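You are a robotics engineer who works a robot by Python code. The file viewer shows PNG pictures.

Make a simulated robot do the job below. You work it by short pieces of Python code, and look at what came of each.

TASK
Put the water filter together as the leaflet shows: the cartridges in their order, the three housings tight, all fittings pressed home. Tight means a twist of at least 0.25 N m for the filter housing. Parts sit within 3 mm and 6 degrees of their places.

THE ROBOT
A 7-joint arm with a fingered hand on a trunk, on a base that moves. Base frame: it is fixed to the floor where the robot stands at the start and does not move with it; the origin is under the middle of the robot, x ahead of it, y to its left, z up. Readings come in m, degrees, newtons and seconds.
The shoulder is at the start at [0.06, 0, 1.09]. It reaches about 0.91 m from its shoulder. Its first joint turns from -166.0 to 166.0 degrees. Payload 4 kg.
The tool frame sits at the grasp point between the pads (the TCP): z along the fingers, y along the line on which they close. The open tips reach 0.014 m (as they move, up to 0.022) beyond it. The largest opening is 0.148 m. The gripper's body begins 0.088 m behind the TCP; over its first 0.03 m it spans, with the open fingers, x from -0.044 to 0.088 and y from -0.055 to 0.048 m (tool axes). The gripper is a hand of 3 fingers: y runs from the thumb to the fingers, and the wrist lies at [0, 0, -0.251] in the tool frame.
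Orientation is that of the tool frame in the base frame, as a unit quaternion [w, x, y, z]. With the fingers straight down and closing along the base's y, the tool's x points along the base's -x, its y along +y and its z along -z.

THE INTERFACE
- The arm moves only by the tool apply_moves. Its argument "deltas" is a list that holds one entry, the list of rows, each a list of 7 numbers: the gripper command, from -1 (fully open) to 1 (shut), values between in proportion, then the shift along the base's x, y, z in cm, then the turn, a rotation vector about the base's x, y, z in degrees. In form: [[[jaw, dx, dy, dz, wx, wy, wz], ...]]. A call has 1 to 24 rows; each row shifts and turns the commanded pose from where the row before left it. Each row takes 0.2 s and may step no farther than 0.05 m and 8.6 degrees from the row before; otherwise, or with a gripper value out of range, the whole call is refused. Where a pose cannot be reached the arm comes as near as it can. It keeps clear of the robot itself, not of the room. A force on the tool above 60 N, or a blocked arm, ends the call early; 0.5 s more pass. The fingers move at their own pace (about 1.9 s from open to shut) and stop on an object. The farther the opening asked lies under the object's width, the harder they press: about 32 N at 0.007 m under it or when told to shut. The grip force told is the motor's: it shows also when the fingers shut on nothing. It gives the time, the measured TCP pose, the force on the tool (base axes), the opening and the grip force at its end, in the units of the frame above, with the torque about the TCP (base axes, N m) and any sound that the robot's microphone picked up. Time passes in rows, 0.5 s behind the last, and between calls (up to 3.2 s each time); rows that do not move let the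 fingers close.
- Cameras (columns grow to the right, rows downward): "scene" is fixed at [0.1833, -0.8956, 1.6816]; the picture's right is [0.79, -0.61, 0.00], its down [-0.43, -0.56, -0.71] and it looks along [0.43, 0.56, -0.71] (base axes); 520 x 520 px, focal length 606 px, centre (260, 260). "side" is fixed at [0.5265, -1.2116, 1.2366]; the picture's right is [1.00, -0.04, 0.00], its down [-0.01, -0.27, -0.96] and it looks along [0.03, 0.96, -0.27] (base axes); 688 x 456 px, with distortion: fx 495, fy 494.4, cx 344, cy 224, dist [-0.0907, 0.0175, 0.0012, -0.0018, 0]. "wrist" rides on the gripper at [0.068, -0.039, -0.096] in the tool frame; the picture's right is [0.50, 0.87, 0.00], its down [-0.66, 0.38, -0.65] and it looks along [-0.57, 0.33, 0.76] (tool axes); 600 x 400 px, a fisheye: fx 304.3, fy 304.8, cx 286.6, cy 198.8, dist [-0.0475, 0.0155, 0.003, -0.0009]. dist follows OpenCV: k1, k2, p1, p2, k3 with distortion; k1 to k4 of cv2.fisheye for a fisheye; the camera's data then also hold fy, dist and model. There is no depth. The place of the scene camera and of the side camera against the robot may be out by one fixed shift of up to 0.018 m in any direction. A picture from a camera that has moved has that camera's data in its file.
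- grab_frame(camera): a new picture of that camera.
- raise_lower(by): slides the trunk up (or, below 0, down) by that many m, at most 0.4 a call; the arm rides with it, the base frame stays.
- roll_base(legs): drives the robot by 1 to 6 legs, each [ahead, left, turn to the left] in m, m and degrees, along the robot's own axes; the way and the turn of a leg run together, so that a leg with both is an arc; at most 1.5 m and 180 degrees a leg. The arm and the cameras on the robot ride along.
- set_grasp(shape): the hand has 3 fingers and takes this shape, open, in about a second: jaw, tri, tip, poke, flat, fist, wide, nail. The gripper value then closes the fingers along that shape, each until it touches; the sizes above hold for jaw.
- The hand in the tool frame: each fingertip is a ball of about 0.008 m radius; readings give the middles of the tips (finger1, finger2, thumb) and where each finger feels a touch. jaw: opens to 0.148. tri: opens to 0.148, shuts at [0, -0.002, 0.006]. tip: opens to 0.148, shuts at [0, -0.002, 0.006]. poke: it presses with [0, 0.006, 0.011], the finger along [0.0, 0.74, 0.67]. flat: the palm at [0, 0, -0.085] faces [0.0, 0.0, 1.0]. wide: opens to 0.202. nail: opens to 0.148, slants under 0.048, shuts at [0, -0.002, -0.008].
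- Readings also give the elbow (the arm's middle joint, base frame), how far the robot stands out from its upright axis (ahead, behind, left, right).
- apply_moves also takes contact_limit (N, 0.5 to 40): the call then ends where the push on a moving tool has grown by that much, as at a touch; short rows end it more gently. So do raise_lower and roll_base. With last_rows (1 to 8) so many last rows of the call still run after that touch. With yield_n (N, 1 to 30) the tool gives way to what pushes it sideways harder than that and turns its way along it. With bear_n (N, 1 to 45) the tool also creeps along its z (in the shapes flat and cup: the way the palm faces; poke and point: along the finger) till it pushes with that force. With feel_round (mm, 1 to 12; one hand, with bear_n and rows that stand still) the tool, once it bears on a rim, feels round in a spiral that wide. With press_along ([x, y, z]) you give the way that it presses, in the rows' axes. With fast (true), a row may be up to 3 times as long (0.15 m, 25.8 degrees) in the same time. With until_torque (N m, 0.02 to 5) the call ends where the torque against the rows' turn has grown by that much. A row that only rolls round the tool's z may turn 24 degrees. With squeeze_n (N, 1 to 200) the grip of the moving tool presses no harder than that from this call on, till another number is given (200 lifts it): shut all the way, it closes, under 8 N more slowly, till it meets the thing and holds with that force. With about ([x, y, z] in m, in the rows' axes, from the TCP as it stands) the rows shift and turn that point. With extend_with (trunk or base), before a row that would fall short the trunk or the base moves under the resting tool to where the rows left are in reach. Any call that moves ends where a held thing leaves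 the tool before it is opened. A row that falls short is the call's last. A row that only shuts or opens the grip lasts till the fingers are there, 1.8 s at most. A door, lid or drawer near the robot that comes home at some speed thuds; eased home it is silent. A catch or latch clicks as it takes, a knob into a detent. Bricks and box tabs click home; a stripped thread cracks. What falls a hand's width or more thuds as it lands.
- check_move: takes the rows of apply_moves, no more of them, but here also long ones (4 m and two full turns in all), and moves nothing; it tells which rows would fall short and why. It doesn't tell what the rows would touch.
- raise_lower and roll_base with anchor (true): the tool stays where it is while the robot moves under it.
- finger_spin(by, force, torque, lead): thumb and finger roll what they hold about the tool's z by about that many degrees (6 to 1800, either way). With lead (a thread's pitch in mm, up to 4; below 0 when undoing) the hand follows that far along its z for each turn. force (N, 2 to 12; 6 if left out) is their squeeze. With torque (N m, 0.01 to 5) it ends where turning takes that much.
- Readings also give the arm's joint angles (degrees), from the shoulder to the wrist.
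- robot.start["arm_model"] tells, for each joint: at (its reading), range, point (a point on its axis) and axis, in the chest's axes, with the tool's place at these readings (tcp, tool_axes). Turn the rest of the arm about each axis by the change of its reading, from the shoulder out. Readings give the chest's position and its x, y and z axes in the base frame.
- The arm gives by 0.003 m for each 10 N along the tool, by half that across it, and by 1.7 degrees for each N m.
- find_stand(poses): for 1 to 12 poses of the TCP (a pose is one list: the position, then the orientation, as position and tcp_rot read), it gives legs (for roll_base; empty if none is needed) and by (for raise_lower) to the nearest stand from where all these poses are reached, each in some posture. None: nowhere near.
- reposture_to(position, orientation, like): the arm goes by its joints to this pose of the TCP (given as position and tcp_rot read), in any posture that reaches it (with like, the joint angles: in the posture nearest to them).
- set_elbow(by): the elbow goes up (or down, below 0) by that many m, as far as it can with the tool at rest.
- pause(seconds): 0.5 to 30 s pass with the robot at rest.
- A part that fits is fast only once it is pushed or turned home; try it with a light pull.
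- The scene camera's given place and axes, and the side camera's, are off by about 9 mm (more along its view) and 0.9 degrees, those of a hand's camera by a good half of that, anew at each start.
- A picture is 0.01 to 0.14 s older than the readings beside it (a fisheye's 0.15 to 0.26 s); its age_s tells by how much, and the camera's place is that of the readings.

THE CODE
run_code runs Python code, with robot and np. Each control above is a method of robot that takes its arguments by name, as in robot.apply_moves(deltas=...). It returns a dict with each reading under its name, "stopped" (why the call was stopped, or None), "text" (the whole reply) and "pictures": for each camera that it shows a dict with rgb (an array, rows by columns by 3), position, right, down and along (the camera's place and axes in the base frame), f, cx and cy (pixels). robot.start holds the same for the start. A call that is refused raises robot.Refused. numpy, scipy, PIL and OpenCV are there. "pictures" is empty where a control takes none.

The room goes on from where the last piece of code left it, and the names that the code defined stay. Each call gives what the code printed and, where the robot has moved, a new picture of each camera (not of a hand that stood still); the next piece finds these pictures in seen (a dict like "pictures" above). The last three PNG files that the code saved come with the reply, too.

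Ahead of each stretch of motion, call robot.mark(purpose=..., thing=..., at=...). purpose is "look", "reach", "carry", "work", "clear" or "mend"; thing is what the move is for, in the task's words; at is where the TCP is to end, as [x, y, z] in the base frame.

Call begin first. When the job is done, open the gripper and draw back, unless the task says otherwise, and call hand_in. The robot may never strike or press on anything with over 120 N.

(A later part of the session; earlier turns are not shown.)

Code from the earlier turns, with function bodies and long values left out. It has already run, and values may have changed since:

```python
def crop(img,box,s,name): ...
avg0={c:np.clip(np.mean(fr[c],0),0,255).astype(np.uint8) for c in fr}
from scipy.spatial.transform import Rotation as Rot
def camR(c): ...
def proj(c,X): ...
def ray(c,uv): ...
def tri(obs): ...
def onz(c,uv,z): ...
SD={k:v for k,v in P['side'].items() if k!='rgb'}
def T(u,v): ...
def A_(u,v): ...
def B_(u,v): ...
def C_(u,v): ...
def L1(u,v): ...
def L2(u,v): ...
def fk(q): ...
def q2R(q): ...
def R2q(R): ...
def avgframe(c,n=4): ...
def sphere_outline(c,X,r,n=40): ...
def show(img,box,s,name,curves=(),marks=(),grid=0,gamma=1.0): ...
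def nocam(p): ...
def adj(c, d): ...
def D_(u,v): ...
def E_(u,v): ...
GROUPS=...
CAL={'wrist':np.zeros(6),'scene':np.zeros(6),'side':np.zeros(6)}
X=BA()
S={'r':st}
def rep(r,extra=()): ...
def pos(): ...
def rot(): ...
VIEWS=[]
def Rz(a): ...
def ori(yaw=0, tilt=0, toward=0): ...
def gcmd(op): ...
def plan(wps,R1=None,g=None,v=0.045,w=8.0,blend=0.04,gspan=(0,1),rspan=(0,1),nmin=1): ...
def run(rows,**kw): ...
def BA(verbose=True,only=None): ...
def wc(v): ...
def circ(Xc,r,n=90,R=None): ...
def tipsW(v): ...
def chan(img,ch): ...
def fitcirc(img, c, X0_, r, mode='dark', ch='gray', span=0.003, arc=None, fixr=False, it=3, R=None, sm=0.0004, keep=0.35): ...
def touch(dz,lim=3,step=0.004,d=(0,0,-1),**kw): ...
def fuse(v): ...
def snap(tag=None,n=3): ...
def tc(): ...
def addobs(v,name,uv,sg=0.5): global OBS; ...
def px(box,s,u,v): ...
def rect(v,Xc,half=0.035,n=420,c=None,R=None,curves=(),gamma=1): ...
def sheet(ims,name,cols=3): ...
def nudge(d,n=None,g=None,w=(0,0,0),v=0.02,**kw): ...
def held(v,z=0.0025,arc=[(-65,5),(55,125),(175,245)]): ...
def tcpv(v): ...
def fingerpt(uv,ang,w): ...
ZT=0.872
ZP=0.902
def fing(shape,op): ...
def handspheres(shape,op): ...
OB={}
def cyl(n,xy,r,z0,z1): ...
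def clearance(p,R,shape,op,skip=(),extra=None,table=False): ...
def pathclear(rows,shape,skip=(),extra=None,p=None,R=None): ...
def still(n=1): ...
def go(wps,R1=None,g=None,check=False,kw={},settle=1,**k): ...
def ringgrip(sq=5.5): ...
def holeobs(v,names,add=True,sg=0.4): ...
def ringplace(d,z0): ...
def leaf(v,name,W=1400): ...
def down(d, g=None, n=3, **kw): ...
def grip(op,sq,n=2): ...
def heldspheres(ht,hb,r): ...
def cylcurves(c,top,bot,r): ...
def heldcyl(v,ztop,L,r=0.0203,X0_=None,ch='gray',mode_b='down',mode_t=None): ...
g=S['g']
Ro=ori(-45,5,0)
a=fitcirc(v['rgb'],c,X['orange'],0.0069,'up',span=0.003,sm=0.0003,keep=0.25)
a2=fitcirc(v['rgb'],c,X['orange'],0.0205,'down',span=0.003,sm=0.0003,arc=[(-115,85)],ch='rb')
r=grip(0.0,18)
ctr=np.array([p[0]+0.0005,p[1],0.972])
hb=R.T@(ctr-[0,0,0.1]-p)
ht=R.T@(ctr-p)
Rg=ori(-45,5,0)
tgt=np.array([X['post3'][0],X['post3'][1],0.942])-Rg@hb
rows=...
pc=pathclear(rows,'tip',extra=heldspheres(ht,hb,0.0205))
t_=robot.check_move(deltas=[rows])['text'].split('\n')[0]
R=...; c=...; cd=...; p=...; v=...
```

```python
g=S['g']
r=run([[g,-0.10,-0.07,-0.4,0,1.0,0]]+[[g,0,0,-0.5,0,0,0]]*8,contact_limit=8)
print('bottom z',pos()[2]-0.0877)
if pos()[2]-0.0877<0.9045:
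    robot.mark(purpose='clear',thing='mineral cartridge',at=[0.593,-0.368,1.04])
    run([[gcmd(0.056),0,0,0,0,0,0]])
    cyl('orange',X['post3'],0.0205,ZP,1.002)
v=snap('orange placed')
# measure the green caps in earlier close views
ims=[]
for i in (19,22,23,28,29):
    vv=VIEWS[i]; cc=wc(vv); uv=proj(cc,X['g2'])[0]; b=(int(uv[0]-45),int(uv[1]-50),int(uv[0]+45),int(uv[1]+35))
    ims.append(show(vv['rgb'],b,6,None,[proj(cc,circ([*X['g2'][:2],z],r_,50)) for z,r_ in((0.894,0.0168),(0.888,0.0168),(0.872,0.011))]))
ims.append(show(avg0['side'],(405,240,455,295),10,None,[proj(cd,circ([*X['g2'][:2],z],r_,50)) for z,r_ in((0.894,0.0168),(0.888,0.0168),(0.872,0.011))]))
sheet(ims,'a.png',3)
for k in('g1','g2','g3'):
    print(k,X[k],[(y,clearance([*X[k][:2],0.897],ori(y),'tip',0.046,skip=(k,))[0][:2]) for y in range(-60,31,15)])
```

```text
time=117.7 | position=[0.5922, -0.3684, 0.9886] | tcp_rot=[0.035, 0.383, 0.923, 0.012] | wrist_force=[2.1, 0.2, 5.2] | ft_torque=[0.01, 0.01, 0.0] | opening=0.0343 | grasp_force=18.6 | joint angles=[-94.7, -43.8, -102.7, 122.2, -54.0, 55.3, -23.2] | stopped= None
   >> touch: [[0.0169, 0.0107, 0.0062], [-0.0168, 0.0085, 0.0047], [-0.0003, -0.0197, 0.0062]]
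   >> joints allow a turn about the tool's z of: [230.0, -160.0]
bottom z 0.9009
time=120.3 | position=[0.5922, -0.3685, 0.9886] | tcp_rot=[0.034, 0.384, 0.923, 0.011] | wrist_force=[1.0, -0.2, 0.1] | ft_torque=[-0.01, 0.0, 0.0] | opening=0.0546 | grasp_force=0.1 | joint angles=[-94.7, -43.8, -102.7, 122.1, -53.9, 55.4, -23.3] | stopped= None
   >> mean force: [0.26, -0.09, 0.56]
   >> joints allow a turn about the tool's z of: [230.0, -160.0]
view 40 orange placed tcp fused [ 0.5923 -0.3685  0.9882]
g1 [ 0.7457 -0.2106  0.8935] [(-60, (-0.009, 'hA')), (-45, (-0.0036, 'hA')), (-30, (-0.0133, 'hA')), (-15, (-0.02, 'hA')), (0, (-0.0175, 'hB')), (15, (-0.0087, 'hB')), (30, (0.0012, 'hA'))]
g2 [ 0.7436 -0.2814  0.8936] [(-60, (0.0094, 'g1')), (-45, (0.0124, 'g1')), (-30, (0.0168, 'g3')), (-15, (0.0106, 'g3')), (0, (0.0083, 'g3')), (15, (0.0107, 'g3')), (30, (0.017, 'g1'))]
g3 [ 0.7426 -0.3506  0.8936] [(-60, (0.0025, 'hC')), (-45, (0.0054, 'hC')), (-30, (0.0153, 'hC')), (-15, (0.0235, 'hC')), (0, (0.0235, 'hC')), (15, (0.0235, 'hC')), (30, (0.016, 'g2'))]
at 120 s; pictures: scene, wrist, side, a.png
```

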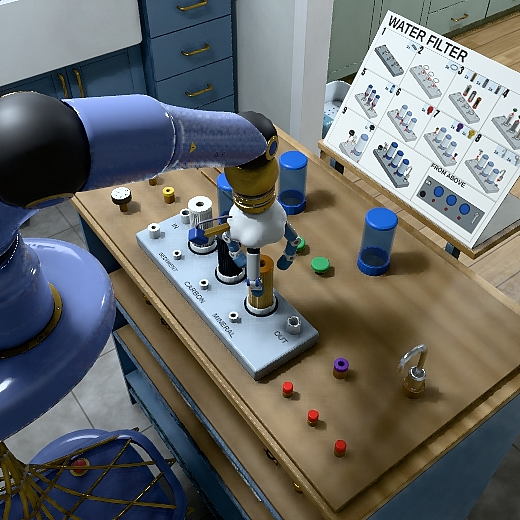

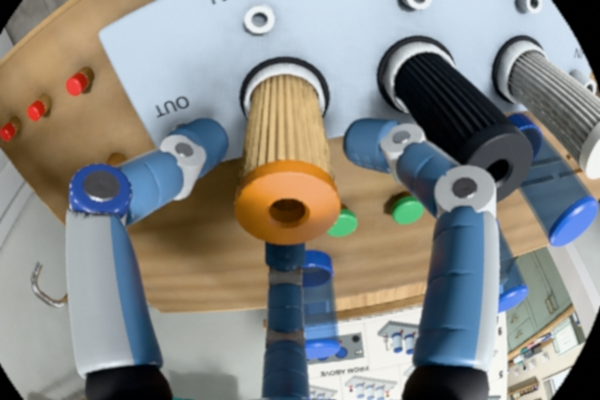

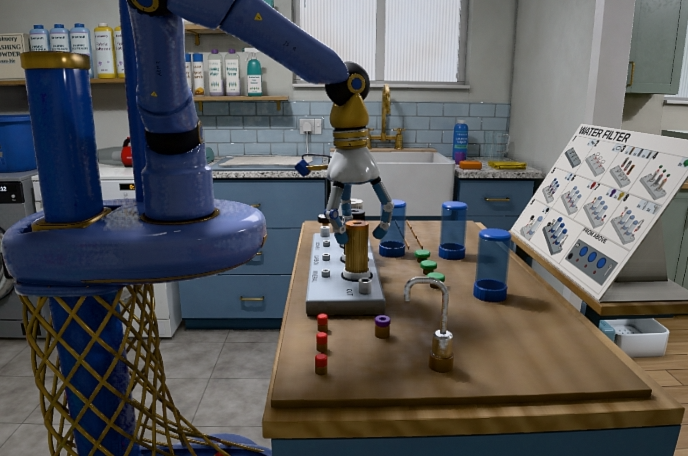

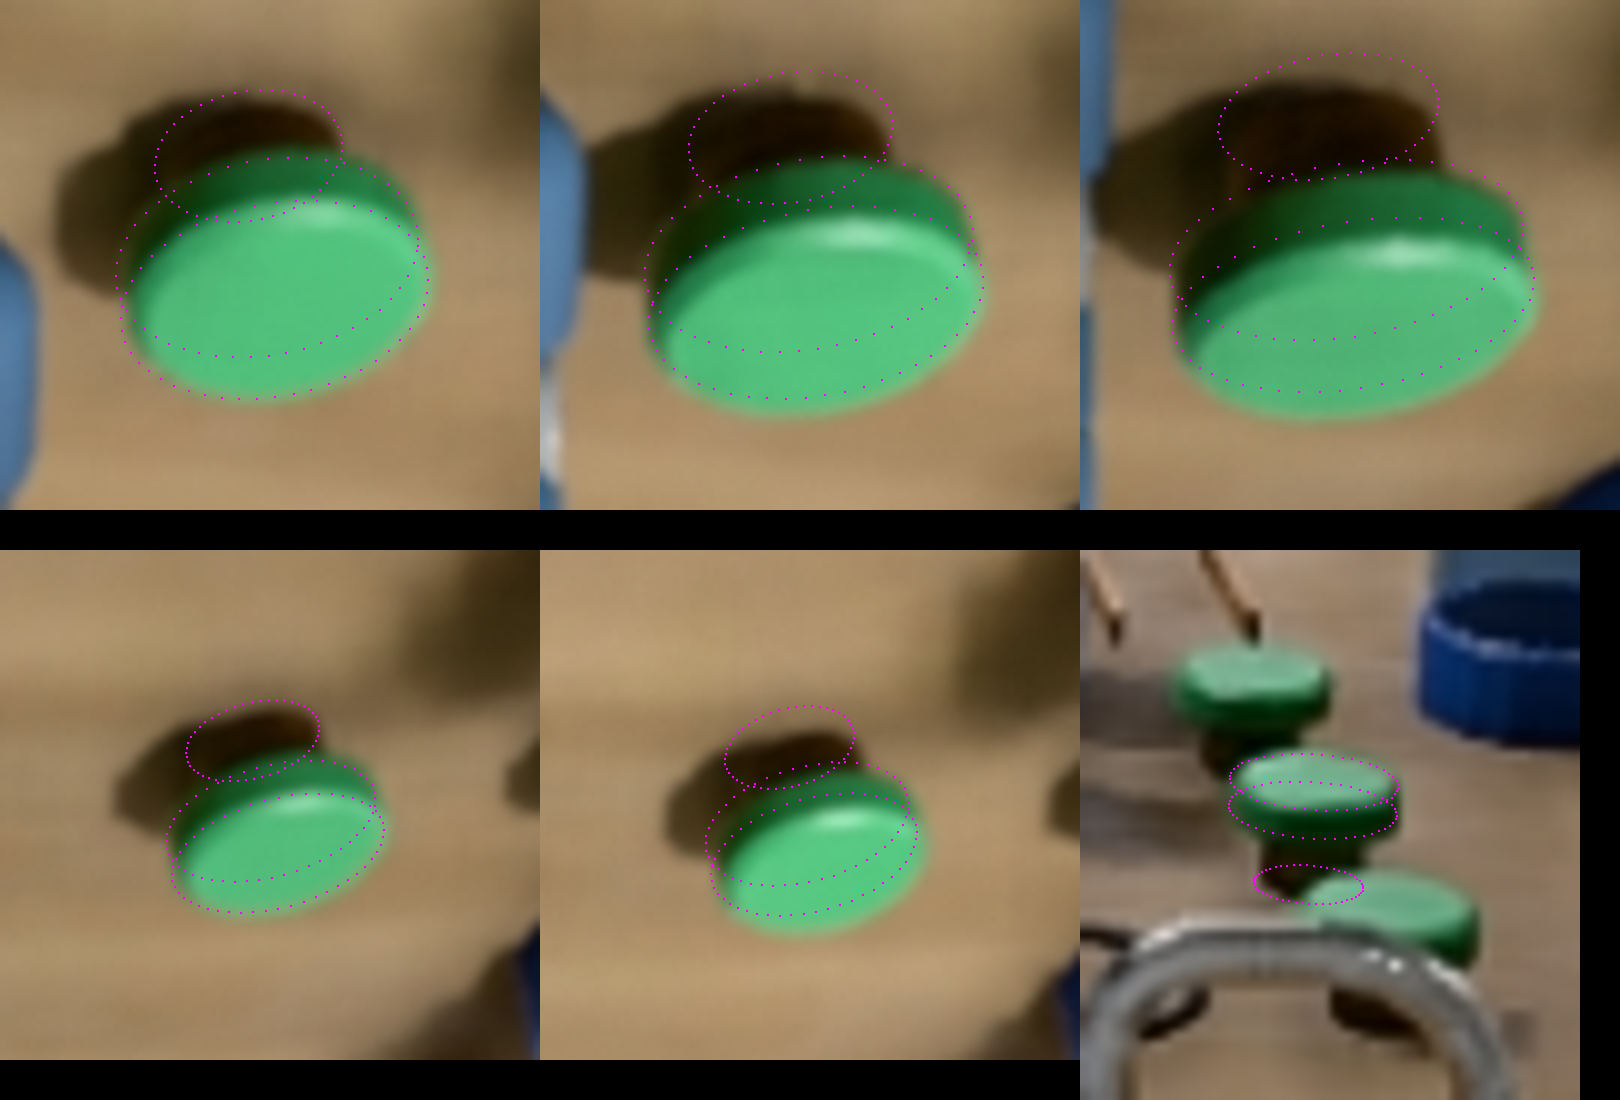

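```python
for k in('g1','g2','g3'): cyl(k,X[k],0.016,ZT,0.895)
def camaz(c,Xc): return np.degrees(np.arctan2(*(c['position']-np.array(Xc))[1::-1]))
def meascap(v,Xc,ztop=0.895,c=None):
    c=c or wc(v); az=camaz(c,Xc)
    far=fitcirc(v['rgb'],c,[Xc[0],Xc[1],ztop-0.0006],0.016,'down',ch='gr',span=0.004,fixr=True,arc=[(az+100,az+260)])
    near=fitcirc(v['rgb'],c,[Xc[0],Xc[1],ztop-0.008],0.016,'down',ch='gr',span=0.004,fixr=True,arc=[(az-70,az+70)])
    print('far',far[:3],'near',near[:3]); return 0.5*(far[0]+near[0])
robot.mark(purpose='reach',thing='green cap',at=[0.743,-0.3506,0.898])
rows=plan([[0.5925,-0.3685,1.045],[0.70,-0.355,1.03],[0.743,-0.3506,0.97],[0.743,-0.3506,0.925]],ori(-20),g=gcmd(0.05),v=0.045,rspan=(0.15,0.7),gspan=(0.3,0.8),blend=0.03)
pc=pathclear(rows,'tip'); print(len(rows),pc)
if pc[0]>0.003:
    run(rows+[[rows[-1][0],0,0,0,0,0,0]])
    v=snap('g3'); c=wc(v); p,R=tcpv(v); m=meascap(v,X['g3']); print(m,p)
    show(v['rgb'],(120,0,460,320),4,'a.png',[proj(c,circ([m[0],m[1],0.895],0.016)),proj(c,circ([m[0],m[1],0.887],0.016))])
```

```text
9 (0.0057, 'orange', 'f12', 0)
time=122.5 | position=[0.7415, -0.3489, 0.9226] | tcp_rot=[-0.003, 0.174, 0.985, 0.0] | wrist_force=[0.1, 0.6, -0.5] | ft_torque=[0.01, 0.0, 0.03] | opening=0.05 | grasp_force=0.0 | joint angles=[-125.7, -65.1, -114.7, 88.2, -62.1, 68.9, -47.0] | stopped= None
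   >> joints allow a turn about the tool's z of: [230.0, -130.0]
view 41 g3 tcp fused [ 0.7409 -0.349   0.9226]
far (array([ 0.741 , -0.3503,  0.8944]), 0.016, np.float64(0.05183194698807521)) near (array([ 0.741 , -0.3498,  0.887 ]), 0.016, np.float64(0.0550105277931541))
[ 0.741  -0.35    0.8907] [ 0.7409 -0.349   0.9226]
at 123 s; pictures: scene, wrist, side, a.png
```

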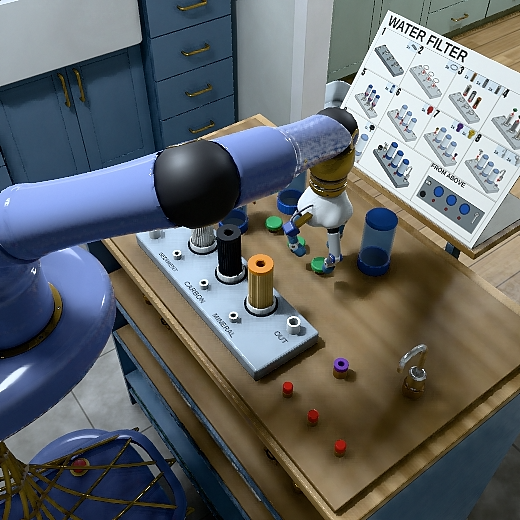

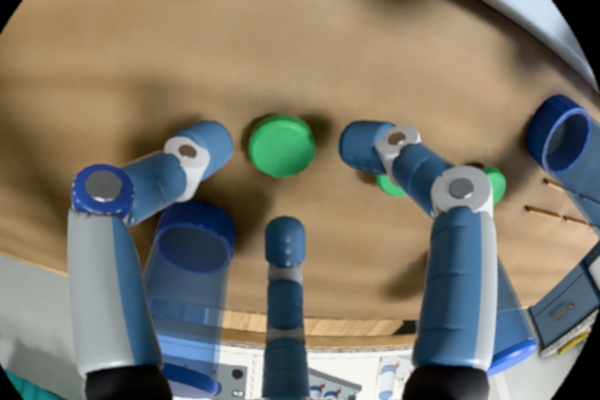

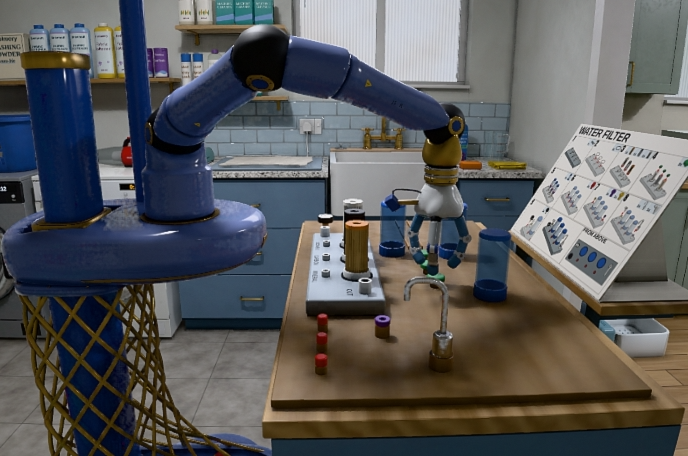

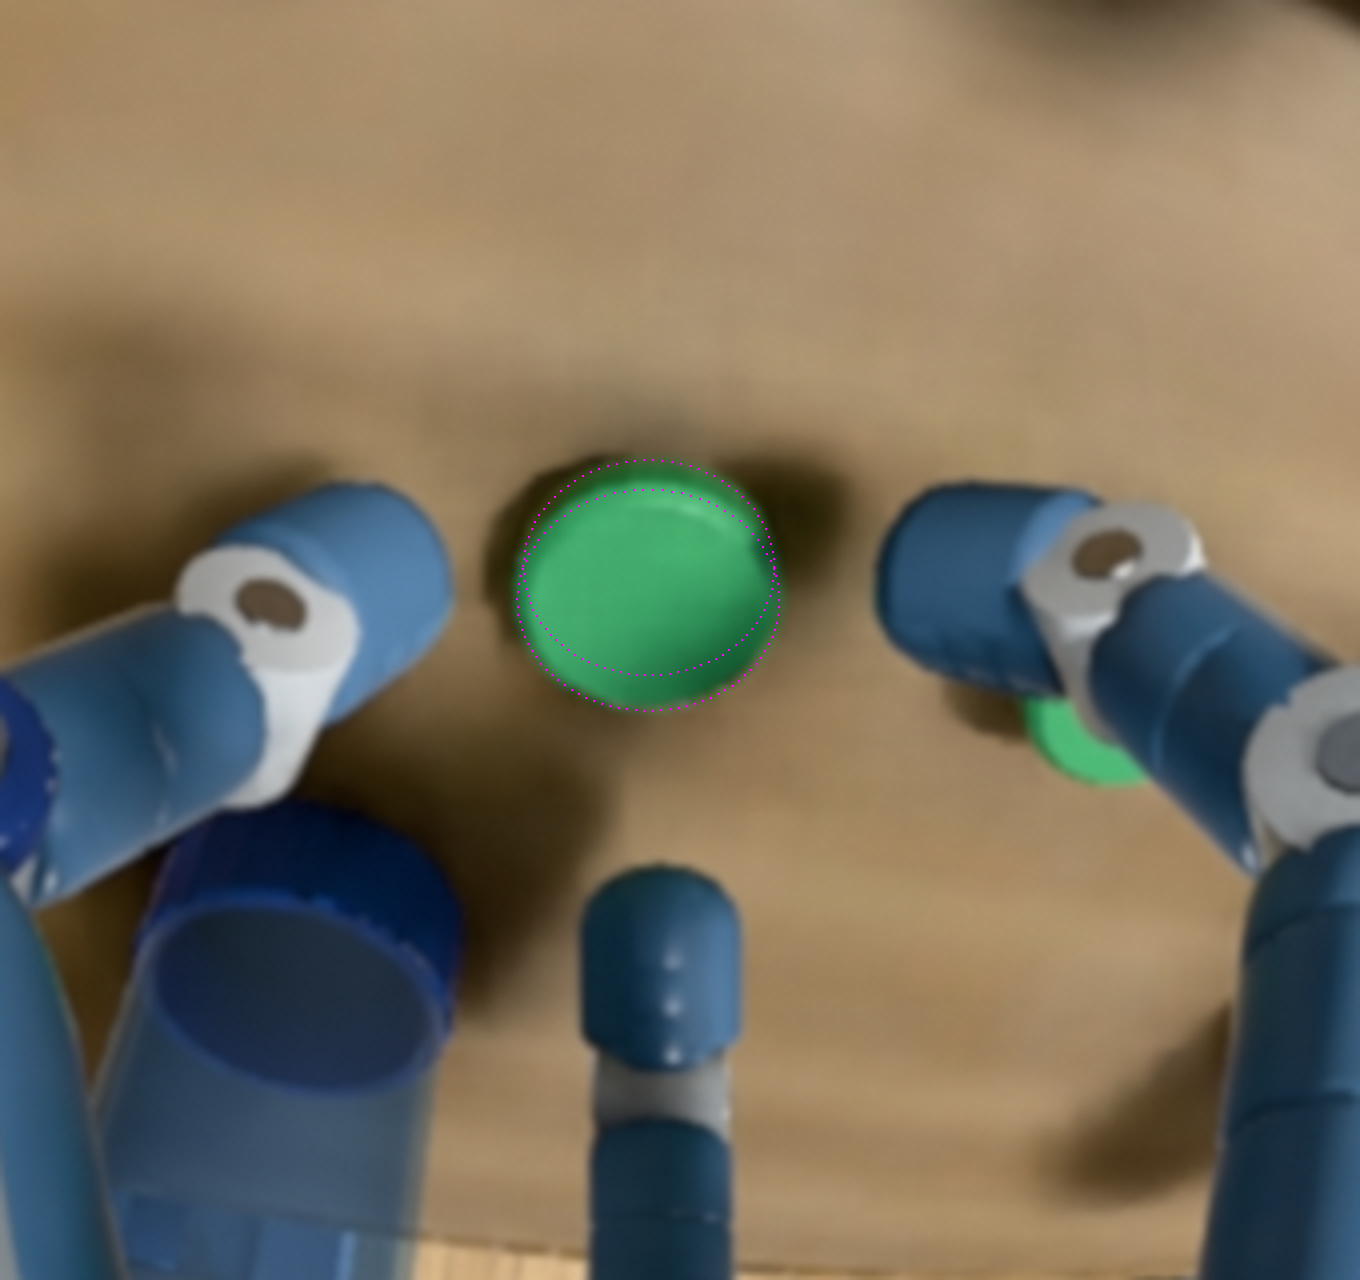

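```python
run(down((0.0005,-0.001,-0.025),gcmd(0.043),3))
r=grip(0.0,14)
v=snap('g3grip',2); zg=v['pf'][2]
a_=show(v['rgb'],(200,90,380,260),4,None)
del OB['g3']
robot.mark(purpose='carry',thing='green cap',at=[0.5928,-0.3677,1.014])
if 0.022<r['opening']<0.034:
    r=nudge((0,0,0.02),n=2)
    rows=plan([[0.735,-0.351,0.97],[0.68,-0.358,1.06],[0.595,-0.3677,1.06],[0.5928,-0.3677,1.04]],ori(-20),v=0.045,blend=0.04)
    pc=pathclear(rows,'tip',extra=(np.array([[0,0,0.02]]),np.array([0.007]))); print(len(rows),pc)
    if pc[0]>0.005 and not r['stopped']:
        run(rows+still(1))
v=snap('g3hover'); c=wc(v)
b_=show(v['rgb'],(200,90,380,260),4,None,[proj(c,circ([*X['post3'][:2],1.002],0.0205)),proj(c,circ([*X['post3'][:2],1.002],0.0069,30))])
sheet([a_,b_],'a.png',2)
sd_=avgframe('side',3); show(sd_['rgb'],(325,180,390,245),12,'b.png',grid=5)
```

```text
time=123.5 | position=[0.7435, -0.3503, 0.8972] | tcp_rot=[-0.003, 0.174, 0.985, 0.0] | wrist_force=[-0.2, 0.3, 0.2] | ft_torque=[-0.05, -0.02, -0.04] | opening=0.0433 | grasp_force=0.0 | joint angles=[-126.6, -67.5, -116.5, 87.7, -64.1, 66.9, -46.5] | stopped= None
   >> joints allow a turn about the tool's z of: [230.0, -130.0]
time=124.8 | position=[0.7437, -0.3505, 0.8975] | tcp_rot=[-0.002, 0.174, 0.985, -0.001] | wrist_force=[0.5, -0.9, -0.3] | ft_torque=[-0.03, 0.0, 0.04] | opening=0.0307 | grasp_force=13.2 | joint angles=[-126.6, -67.4, -116.5, 87.7, -64.1, 66.8, -46.5] | stopped= None
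   >> mean force: [0.13, -0.09, -0.02]
   >> touch: [[0.0159, 0.0076, 0.005], [-0.014, 0.0084, 0.0056], [0.0011, -0.0178, 0.0046]]
   >> joints allow a turn about the tool's z of: [230.0, -130.0]
[[0.0202, 0.011, 0.0048], [-0.0184, 0.0099, 0.0057], [-0.0002, -0.0217, 0.0056]]
view 42 g3grip tcp fused [ 0.7437 -0.3506  0.8977]
time=125.7 | position=[0.7431, -0.352, 0.9189] | tcp_rot=[-0.002, 0.174, 0.985, -0.001] | wrist_force=[-0.6, 0.0, 0.7] | ft_torque=[0.0, -0.03, 0.0] | opening=0.0309 | grasp_force=9.5 | joint angles=[-125.9, -65.7, -114.9, 87.7, -62.6, 68.7, -47.1] | stopped= None
   >> touch: [[0.0161, 0.0076, 0.0052], [-0.0128, 0.0076, 0.006], [0.0012, -0.017, 0.0047]]
   >> joints allow a turn about the tool's z of: [230.0, -130.0]
9 (0.011, 'orange', 'held', 8)
time=128.2 | position=[0.5905, -0.3657, 1.0378] | tcp_rot=[-0.002, 0.174, 0.985, -0.001] | wrist_force=[-0.8, 0.3, -0.5] | ft_torque=[-0.02, -0.01, -0.01] | opening=0.0309 | grasp_force=9.8 | joint angles=[-93.5, -46.4, -93.6, 115.9, -50.2, 70.2, -49.3] | stopped= None
   >> touch: [[0.0162, 0.0079, 0.0051], [-0.0131, 0.0077, 0.0049], [0.0009, -0.0164, 0.0056]]
   >> joints allow a turn about the tool's z of: [250.0, -140.0]
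view 43 g3hover tcp fused [ 0.5904 -0.365   1.0384]
at 128 s; pictures: scene, wrist, side, a.png, b.png
```

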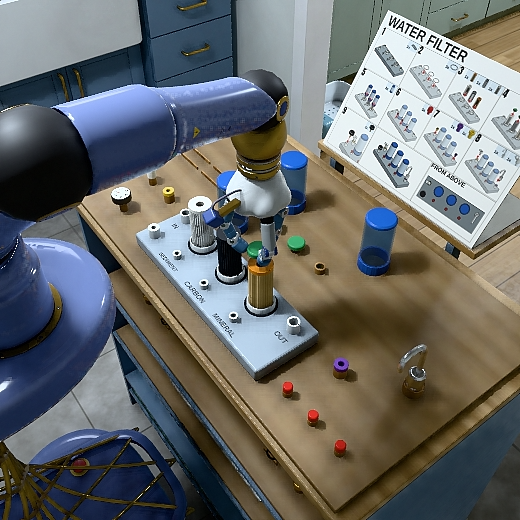

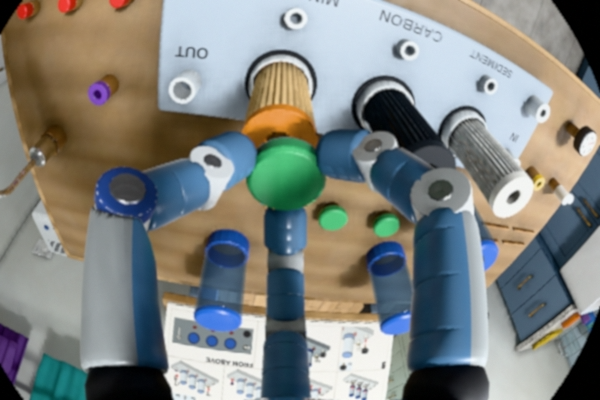

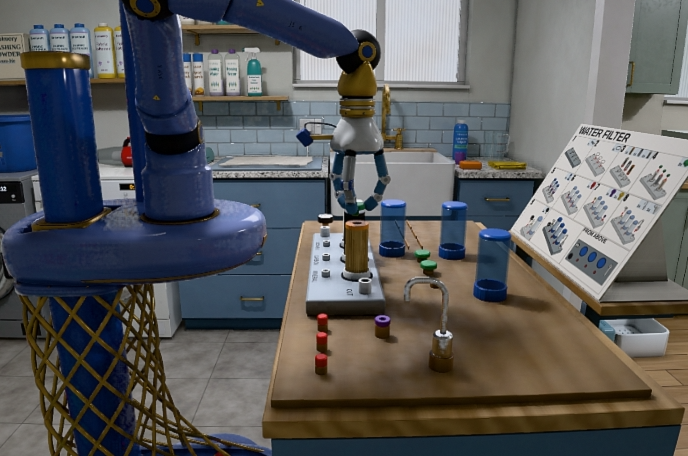

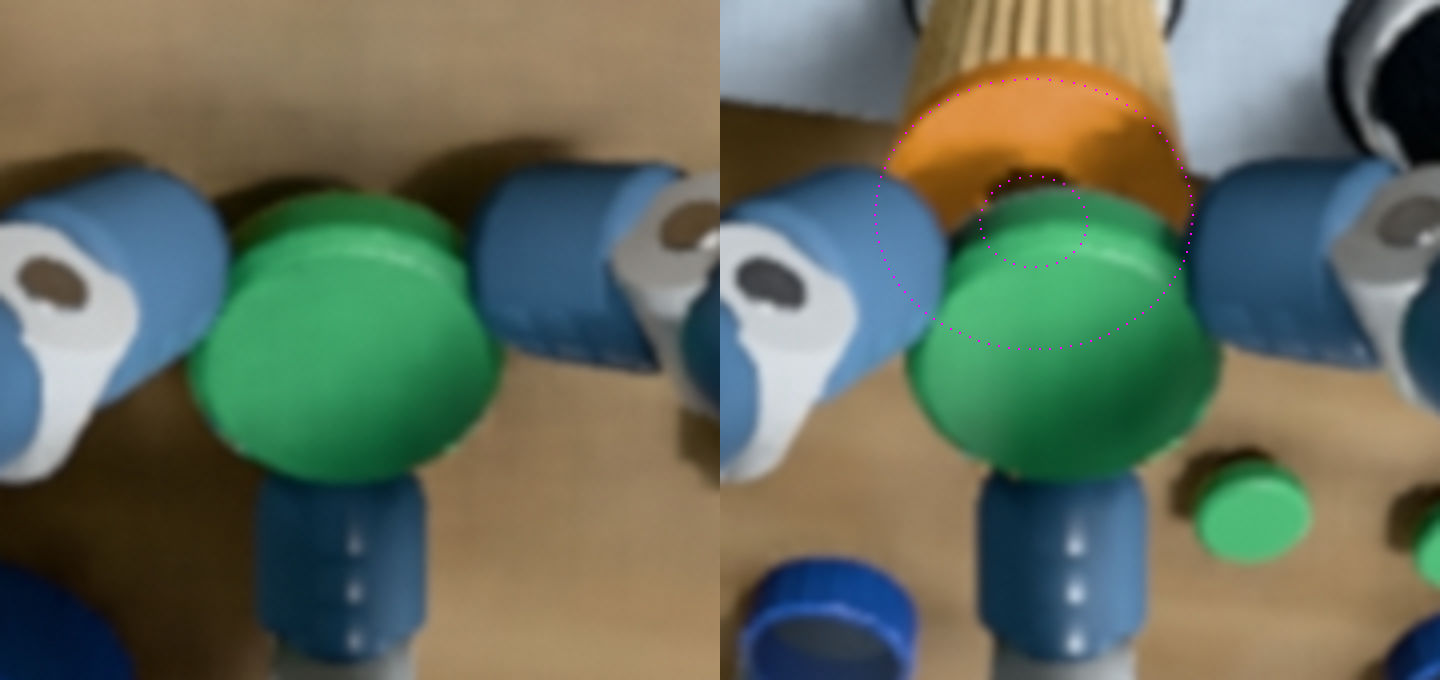

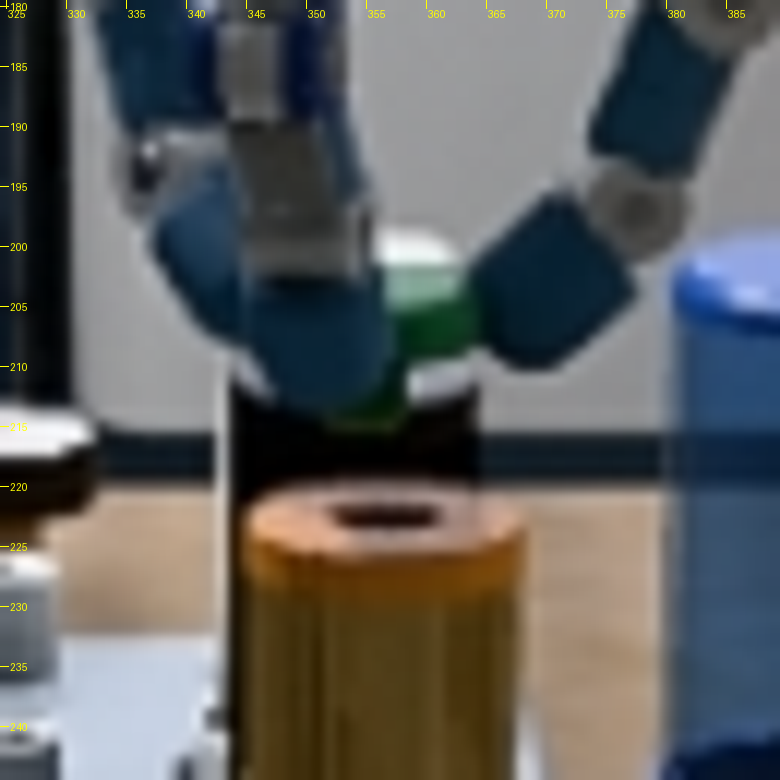

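```python
v=VIEWS[43]; holeobs(v,['v1','v2','v3','portOUT','portG']); holeobs(VIEWS[40],['v3','v2']); 
for i,k,nm in ((40,'post3','top3'),(40,'post2','top2'),(43,'post1','top1'),(34,'post1','top1'),(39,'post1','top1'),(39,'post2','top2')):
    c=wc(VIEWS[i]); Xc=np.array([*X[k][:2],1.002]); a=fitcirc(VIEWS[i]['rgb'],c,Xc,0.0069,'up',span=0.0035,sm=0.0003,keep=0.25); print(i,nm,a[:3])
    X.setdefault(nm,Xc)
    if a[2]<0.3 and abs(a[1]-0.007)<0.0007: addobs(VIEWS[i],nm,proj(c,a[0])[0],0.6)
GROUPS.append(['top1','top2','top3'])
BA(only=['top1','top2','top3','post1','post2','post3'])
c=wc(v); p,R=tcpv(v)
m=meascap(v,p-[0,0,0.003],ztop=p[2]-0.003); print('cap',m,'tcp',p, 'cap in tool',R.T@(m-p))
```

```text
v1 d(mm) [0.1 0.  0. ] r 3.72 e 0.0
v2 d(mm) [-0.2 -0.   0. ] r 3.95 e 0.09
v3 d(mm) [-0.3  0.   0. ] r 4.09 e 0.09
portOUT d(mm) [-0.2  0.   0. ] r 7.36 e 0.1
portG d(mm) [ 0.1 -0.3  0. ] r 3.53 e 0.09
v3 d(mm) [0.3 0.  0. ] r 4.26 e 0.01
40 top3 (array([ 0.5922, -0.3672,  1.002 ]), np.float64(0.006996341295482928), np.float64(0.0550554693340222))
40 top2 (array([ 0.5935, -0.2779,  1.002 ]), np.float64(0.006523496103573191), np.float64(0.05612003677976218))
43 top1 (array([ 0.5959, -0.1898,  1.002 ]), np.float64(0.006448500771293545), np.float64(0.14209516054031288))
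34 top1 (array([ 0.5967, -0.1877,  1.002 ]), np.float64(0.0069923732434865925), np.float64(0.03416050717517001))
39 top1 (array([ 0.5972, -0.1886,  1.002 ]), np.float64(0.00656852308105621), np.float64(0.14919507734927323))
39 top2 (array([ 0.5942, -0.2783,  1.002 ]), np.float64(0.006886245812741643), np.float64(0.07963905701495987))
cost 74.74256541527768 715
wrist [-0.2706  0.1838 -2.7576] [ 0.7179 -0.551   0.1491]
scene [ 1.8351 -7.1671 -1.5974] [0.6003 0.0532 0.0821]
side [2.3716 5.8413 6.9412] [-0.3149 -0.7483  0.0292]
sd wrist [0.3213 0.3406 0.5396] [0.0703 0.0645 0.0671]
views [[-0.1, -0.1, 0.2], [0.4, 0.1, -0.1], [0.8, -0.5, -1.2], [-0.1, -0.2, -0.2], [-0.6, 0.9, 0.1], [0.3, -0.6, -0.1], [-0.0, 0.4, 0.0], [-0.2, 0.2, 0.0], [-0.1, 0.0, 0.0], [-0.3, 0.2, 0.0], [0.1, -0.1, -0.0], [-0.1, -0.2, -0.0], [0.5, -0.4, -0.2], [0.3, -0.4, 0.0], [-0.0, -0.1, -0.0], [-0.4, 0.3, 1.3], [-0.3, -0.6, 0.4], [0.1, 0.5, 0.1], [0.2, -0.0, 0.3], [0.2, -0.3, -0.2], [-0.1, 0.5, -0.4], [-0.5, 0.7, -0.3], [0.2, 0.5, 0.4], [0.4, -0.6, -0.2], [-0.0, 0.2, -0.0], [-0.1, -0.1, 0.0], [-0.2, 0.1, 0.2]]
post1 [ 0.5964 -0.1876  0.9282] [0.5 0.4 0.6]
post2 [ 0.5942 -0.2778  0.9281] [0.5 0.4 0.6]
post3 [ 0.5928 -0.3677  0.9281] [0.5 0.4 0.6]
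top1 [ 0.5969 -0.1876  1.0012] [0.6 0.8 0.9]
top2 [ 0.5942 -0.2775  1.0012] [0.8 0.7 0.9]
top3 [ 0.5928 -0.3676  1.0012] [0.9 0.5 0.9]
far (array([ 0.591 , -0.3641,  1.035 ]), 0.016, np.float64(0.16993683979405275)) near (array([ 0.5889, -0.3645,  1.0276]), 0.016, np.float64(0.0568955625060829))
cap [ 0.59   -0.3643  1.0313] tcp [ 0.5905 -0.365   1.0386] cap in tool [0.0007 0.0005 0.0073]
at 128 s; pictures: none, as the robot has not moved
```

```python
S['cp']=p.copy(); S['cR']=R.copy()
def run(rows,**kw):
    for i in range(0,len(rows),24):
        ch=rows[i:i+24]
        r=robot.apply_moves(deltas=[ch],**kw); S['g']=ch[-1][0]; rep(r)
        if r['stopped'] or any(k in kw for k in('bear_n','yield_n','about','extend_with')):
            S['cp']=pos().copy(); S['cR']=rot(); 
            if r['stopped']: break
        else:
            for row in ch:
                S['cp']=S['cp']+np.array(row[1:4])/100; S['cR']=Rot.from_rotvec(np.radians(row[4:7])).as_matrix()@S['cR']
            if not any(ch[-1][1:]) and np.linalg.norm(r['wrist_force'])<2.5:
                S['cp']=S['cp']+0.5*(pos()-S['cp']); S['cR']=Rot.from_matrix([S['cR'],rot()]).mean().as_matrix()
    return r
def resync(): S['cp']=pos().copy(); S['cR']=rot()
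import inspect
_pos,_rot=pos,rot
_plan=plan
def plan(*a,**k):
    global pos,rot
    pos,rot=(lambda:S['cp']),(lambda:S['cR'])
    try: return _plan(*a,**k)
    finally: pos,rot=_pos,_rot
def rep(r,extra=()):
    S['r']=r
    print(f"t={r['time']} p={r['position']} q={r['tcp_rot']} F={r['wrist_force']} M={r['ft_torque']} op={r['opening']} gf={r['grasp_force']} j={r['joint angles']}",*[f"{k}={r.get(k)}" for k in extra])
    known=('time','position','tcp_rot','wrist_force','ft_torque','opening','grasp_force','shape','fingertips','joint angles','elbow','trunk','robot x','stands out','chest','joints allow')
    for l in r['text'].split('\n'):
        if l.strip() and not l.startswith(known): print('   >>',l[:200])
    return r
g=S['g']
r=run([[g,0.2,-0.23,-0.4,0,0,0],[g,0.08,-0.1,-0.4,0,0,0]]+[[g,0,0,-0.35,0,0,0]]*6,contact_limit=8)
v=snap('g3in',2); c=wc(v)
a_=show(v['rgb'],(200,90,380,260),4,None)
sd_=avgframe('side',3); b_=show(sd_['rgb'],(325,185,390,245),11,None,grid=5)
sheet([a_,b_],'a.png',2)
```

```text
t=130.4 p=[0.5955, -0.3689, 1.016] q=[-0.002, 0.174, 0.985, 0.0] F=[-0.5, -0.6, 0.6] M=[0.01, 0.01, -0.02] op=0.0323 gf=14.0 j=[-95.8, -48.2, -97.4, 116.2, -52.9, 67.9, -48.4]
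   >> touch: [[0.0164, 0.008, 0.0056], [-0.0133, 0.0067, 0.0055], [0.001, -0.0172, 0.0059]]
   >> stopped in row 8: the force on the tool changed by as much as was asked; the commanded pose now lies on the row's line, as far along as the tool got
view 44 g3in tcp fused [ 0.5953 -0.3696  1.0154]
at 130 s; pictures: scene, wrist, side, a.png
```

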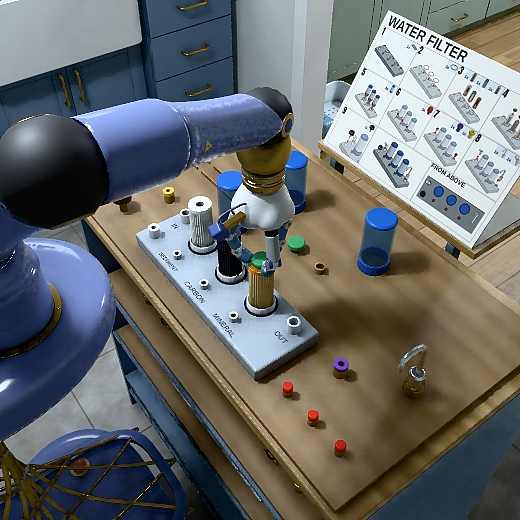

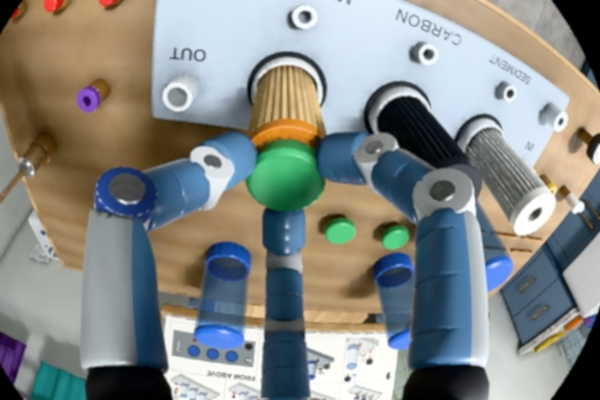

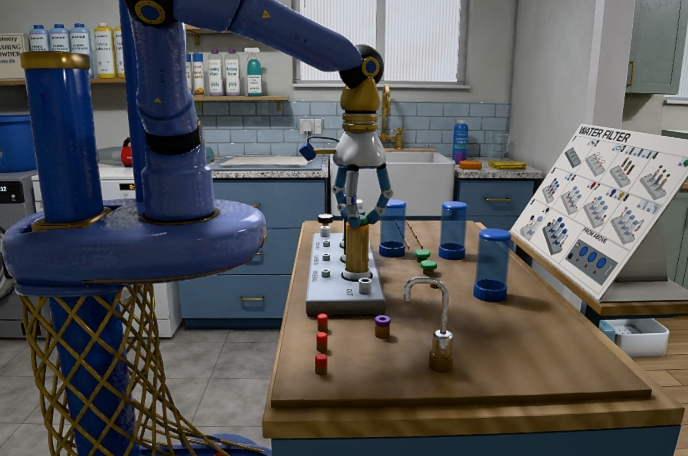

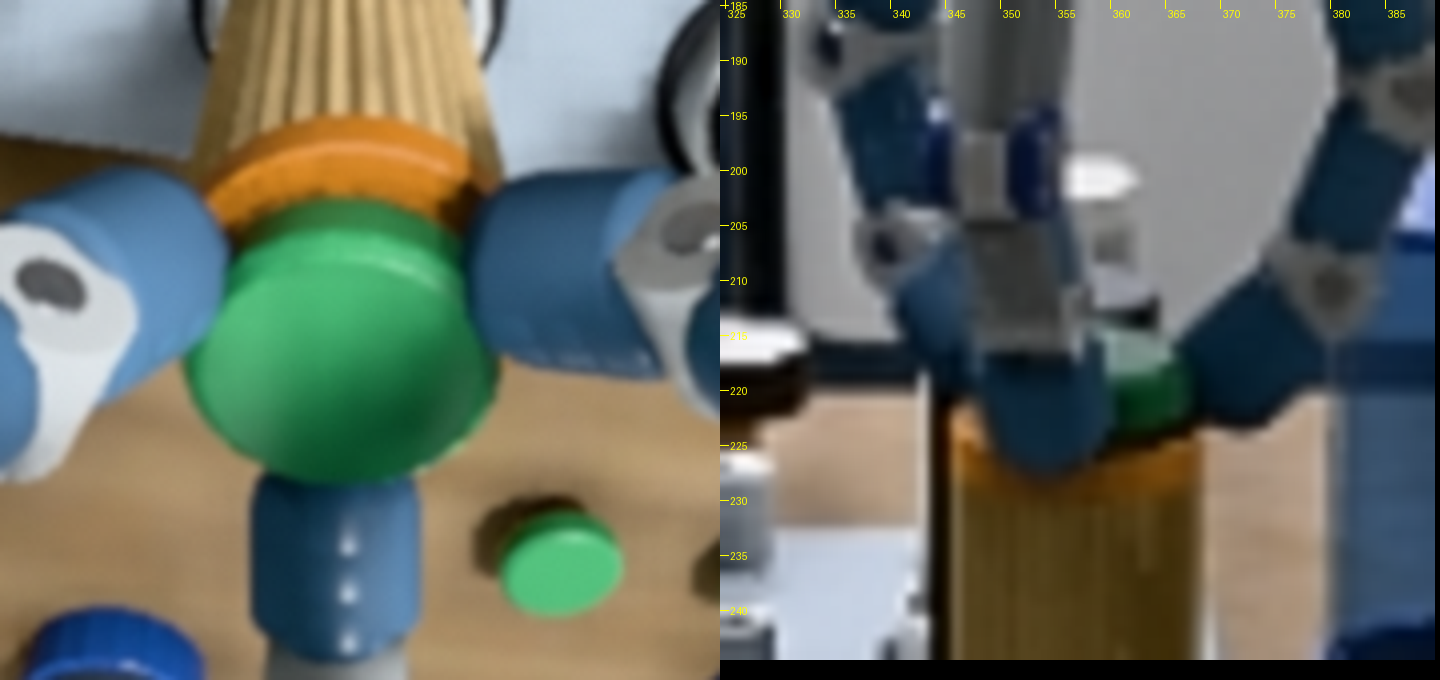

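```python
robot.mark(purpose='work',thing='green cap',at=[0.5928,-0.3676,1.023])
go_=gcmd(0.041)
run([[go_,-0.15,0.1,0,0,0,0],[go_,-0.05,0.05,0.8,0,0,0],[go_,0,0,1.1,0,0,0],[go_,0,0,0,0,0,0]])
v=snap('g3rel',2); c=wc(v)
def capview(v,k,name='a.png',box=(200,70,380,240)):
    c=wc(v); cd=adj(SD,CAL['side'])
    a_=show(v['rgb'],box,4,None,[proj(c,circ([*X[k][:2],z],r_)) for z,r_ in((1.0095,0.016),(1.0015,0.0205))])
    uv=proj(cd,X[k])[0].astype(int)
    sd_=avgframe('side',3); b_=show(sd_['rgb'],(uv[0]-20,uv[1]-22,uv[0]+20,uv[1]+14),18,None,[proj(cd,circ([*X[k][:2],z],r_,40)) for z,r_ in((1.0095,0.016),(1.0015,0.0205))])
    sheet([a_,b_],name,2)
capview(v,'top3')
```

```text
t=131.7 p=[0.5935, -0.369, 1.0348] q=[-0.002, 0.174, 0.985, -0.001] F=[0.6, 0.3, -0.2] M=[0.01, -0.01, -0.01] op=0.0407 gf=0.0 j=[-93.9, -46.7, -94.6, 115.6, -50.7, 69.8, -49.7]
view 45 g3rel tcp fused [ 0.5936 -0.3688  1.0345]
at 132 s; pictures: scene, wrist, side, a.png
```

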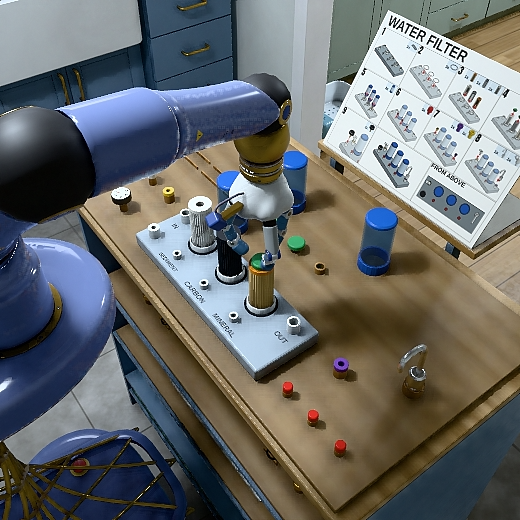

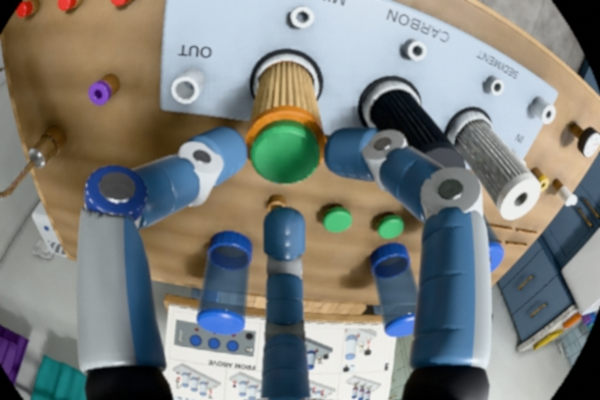

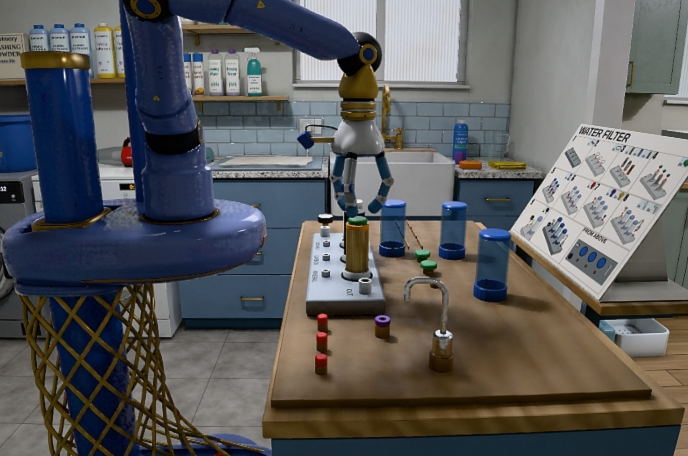

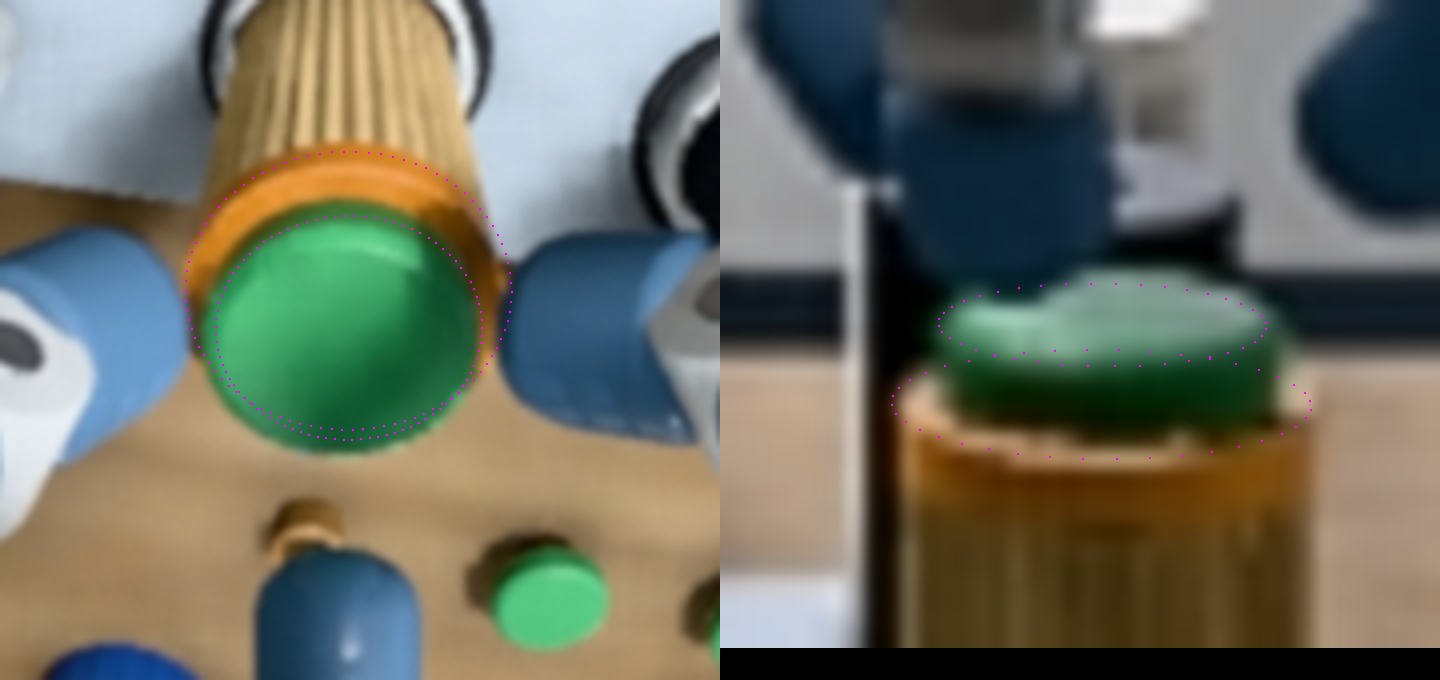

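```python
gc=gcmd(0.006)
r=run([[gc,-0.06,0.12,-0.1,0,0,0],[gc,0,0,-0.1,0,0,0],[gc,0,0,0,0,0,0],[gc,0,0,0,0,0,0]])
r=touch(0.016,3,0.003)
g=S['g']
r=run([[g,0,0,-0.3,0,0,0],[g,0,0,-0.3,0,0,0]]+still(2))
v=snap('g3press',2); capview(v,'top3')
```

```text
t=133.0 p=[0.5927, -0.3684, 1.0333] q=[-0.002, 0.174, 0.985, -0.001] F=[0.6, -0.3, 1.3] M=[0.0, -0.02, 0.0] op=0.0108 gf=3.0 j=[-94.1, -46.8, -94.8, 115.9, -50.8, 69.5, -49.3]
   >> mean force: [-0.01, -0.04, 0.16]
t=134.4 p=[0.5918, -0.3681, 1.0252] q=[-0.002, 0.174, 0.985, -0.001] F=[-0.7, 1.0, 3.5] M=[-0.01, 0.01, 0.0] op=0.0054 gf=0.2 j=[-94.6, -47.1, -95.7, 116.4, -51.6, 68.6, -48.9]
   >> touch: [[0.0069, 0.0066, 0.0146], -, [-0.0006, -0.011, 0.0143]]
   >> stopped in row 5: the force on the tool changed by as much as was asked; the commanded pose now lies on the row's line, as far along as the tool got
t=135.7 p=[0.5923, -0.3683, 1.0249] q=[-0.001, 0.174, 0.985, -0.002] F=[-1.7, 0.4, 16.8] M=[-0.06, 0.09, -0.02] op=0.006 gf=0.0 j=[-94.9, -47.2, -95.9, 116.2, -51.8, 68.6, -48.7]
   >> mean force: [-1.4, -0.3, 17.0]
   >> touch: [[0.0069, 0.005, 0.0151], [-0.0067, 0.0055, 0.0142], [-0.0006, -0.0106, 0.0144]]
view 46 g3press tcp fused [ 0.5925 -0.3682  1.0257]
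at 136 s; pictures: scene, wrist, side, a.png
```

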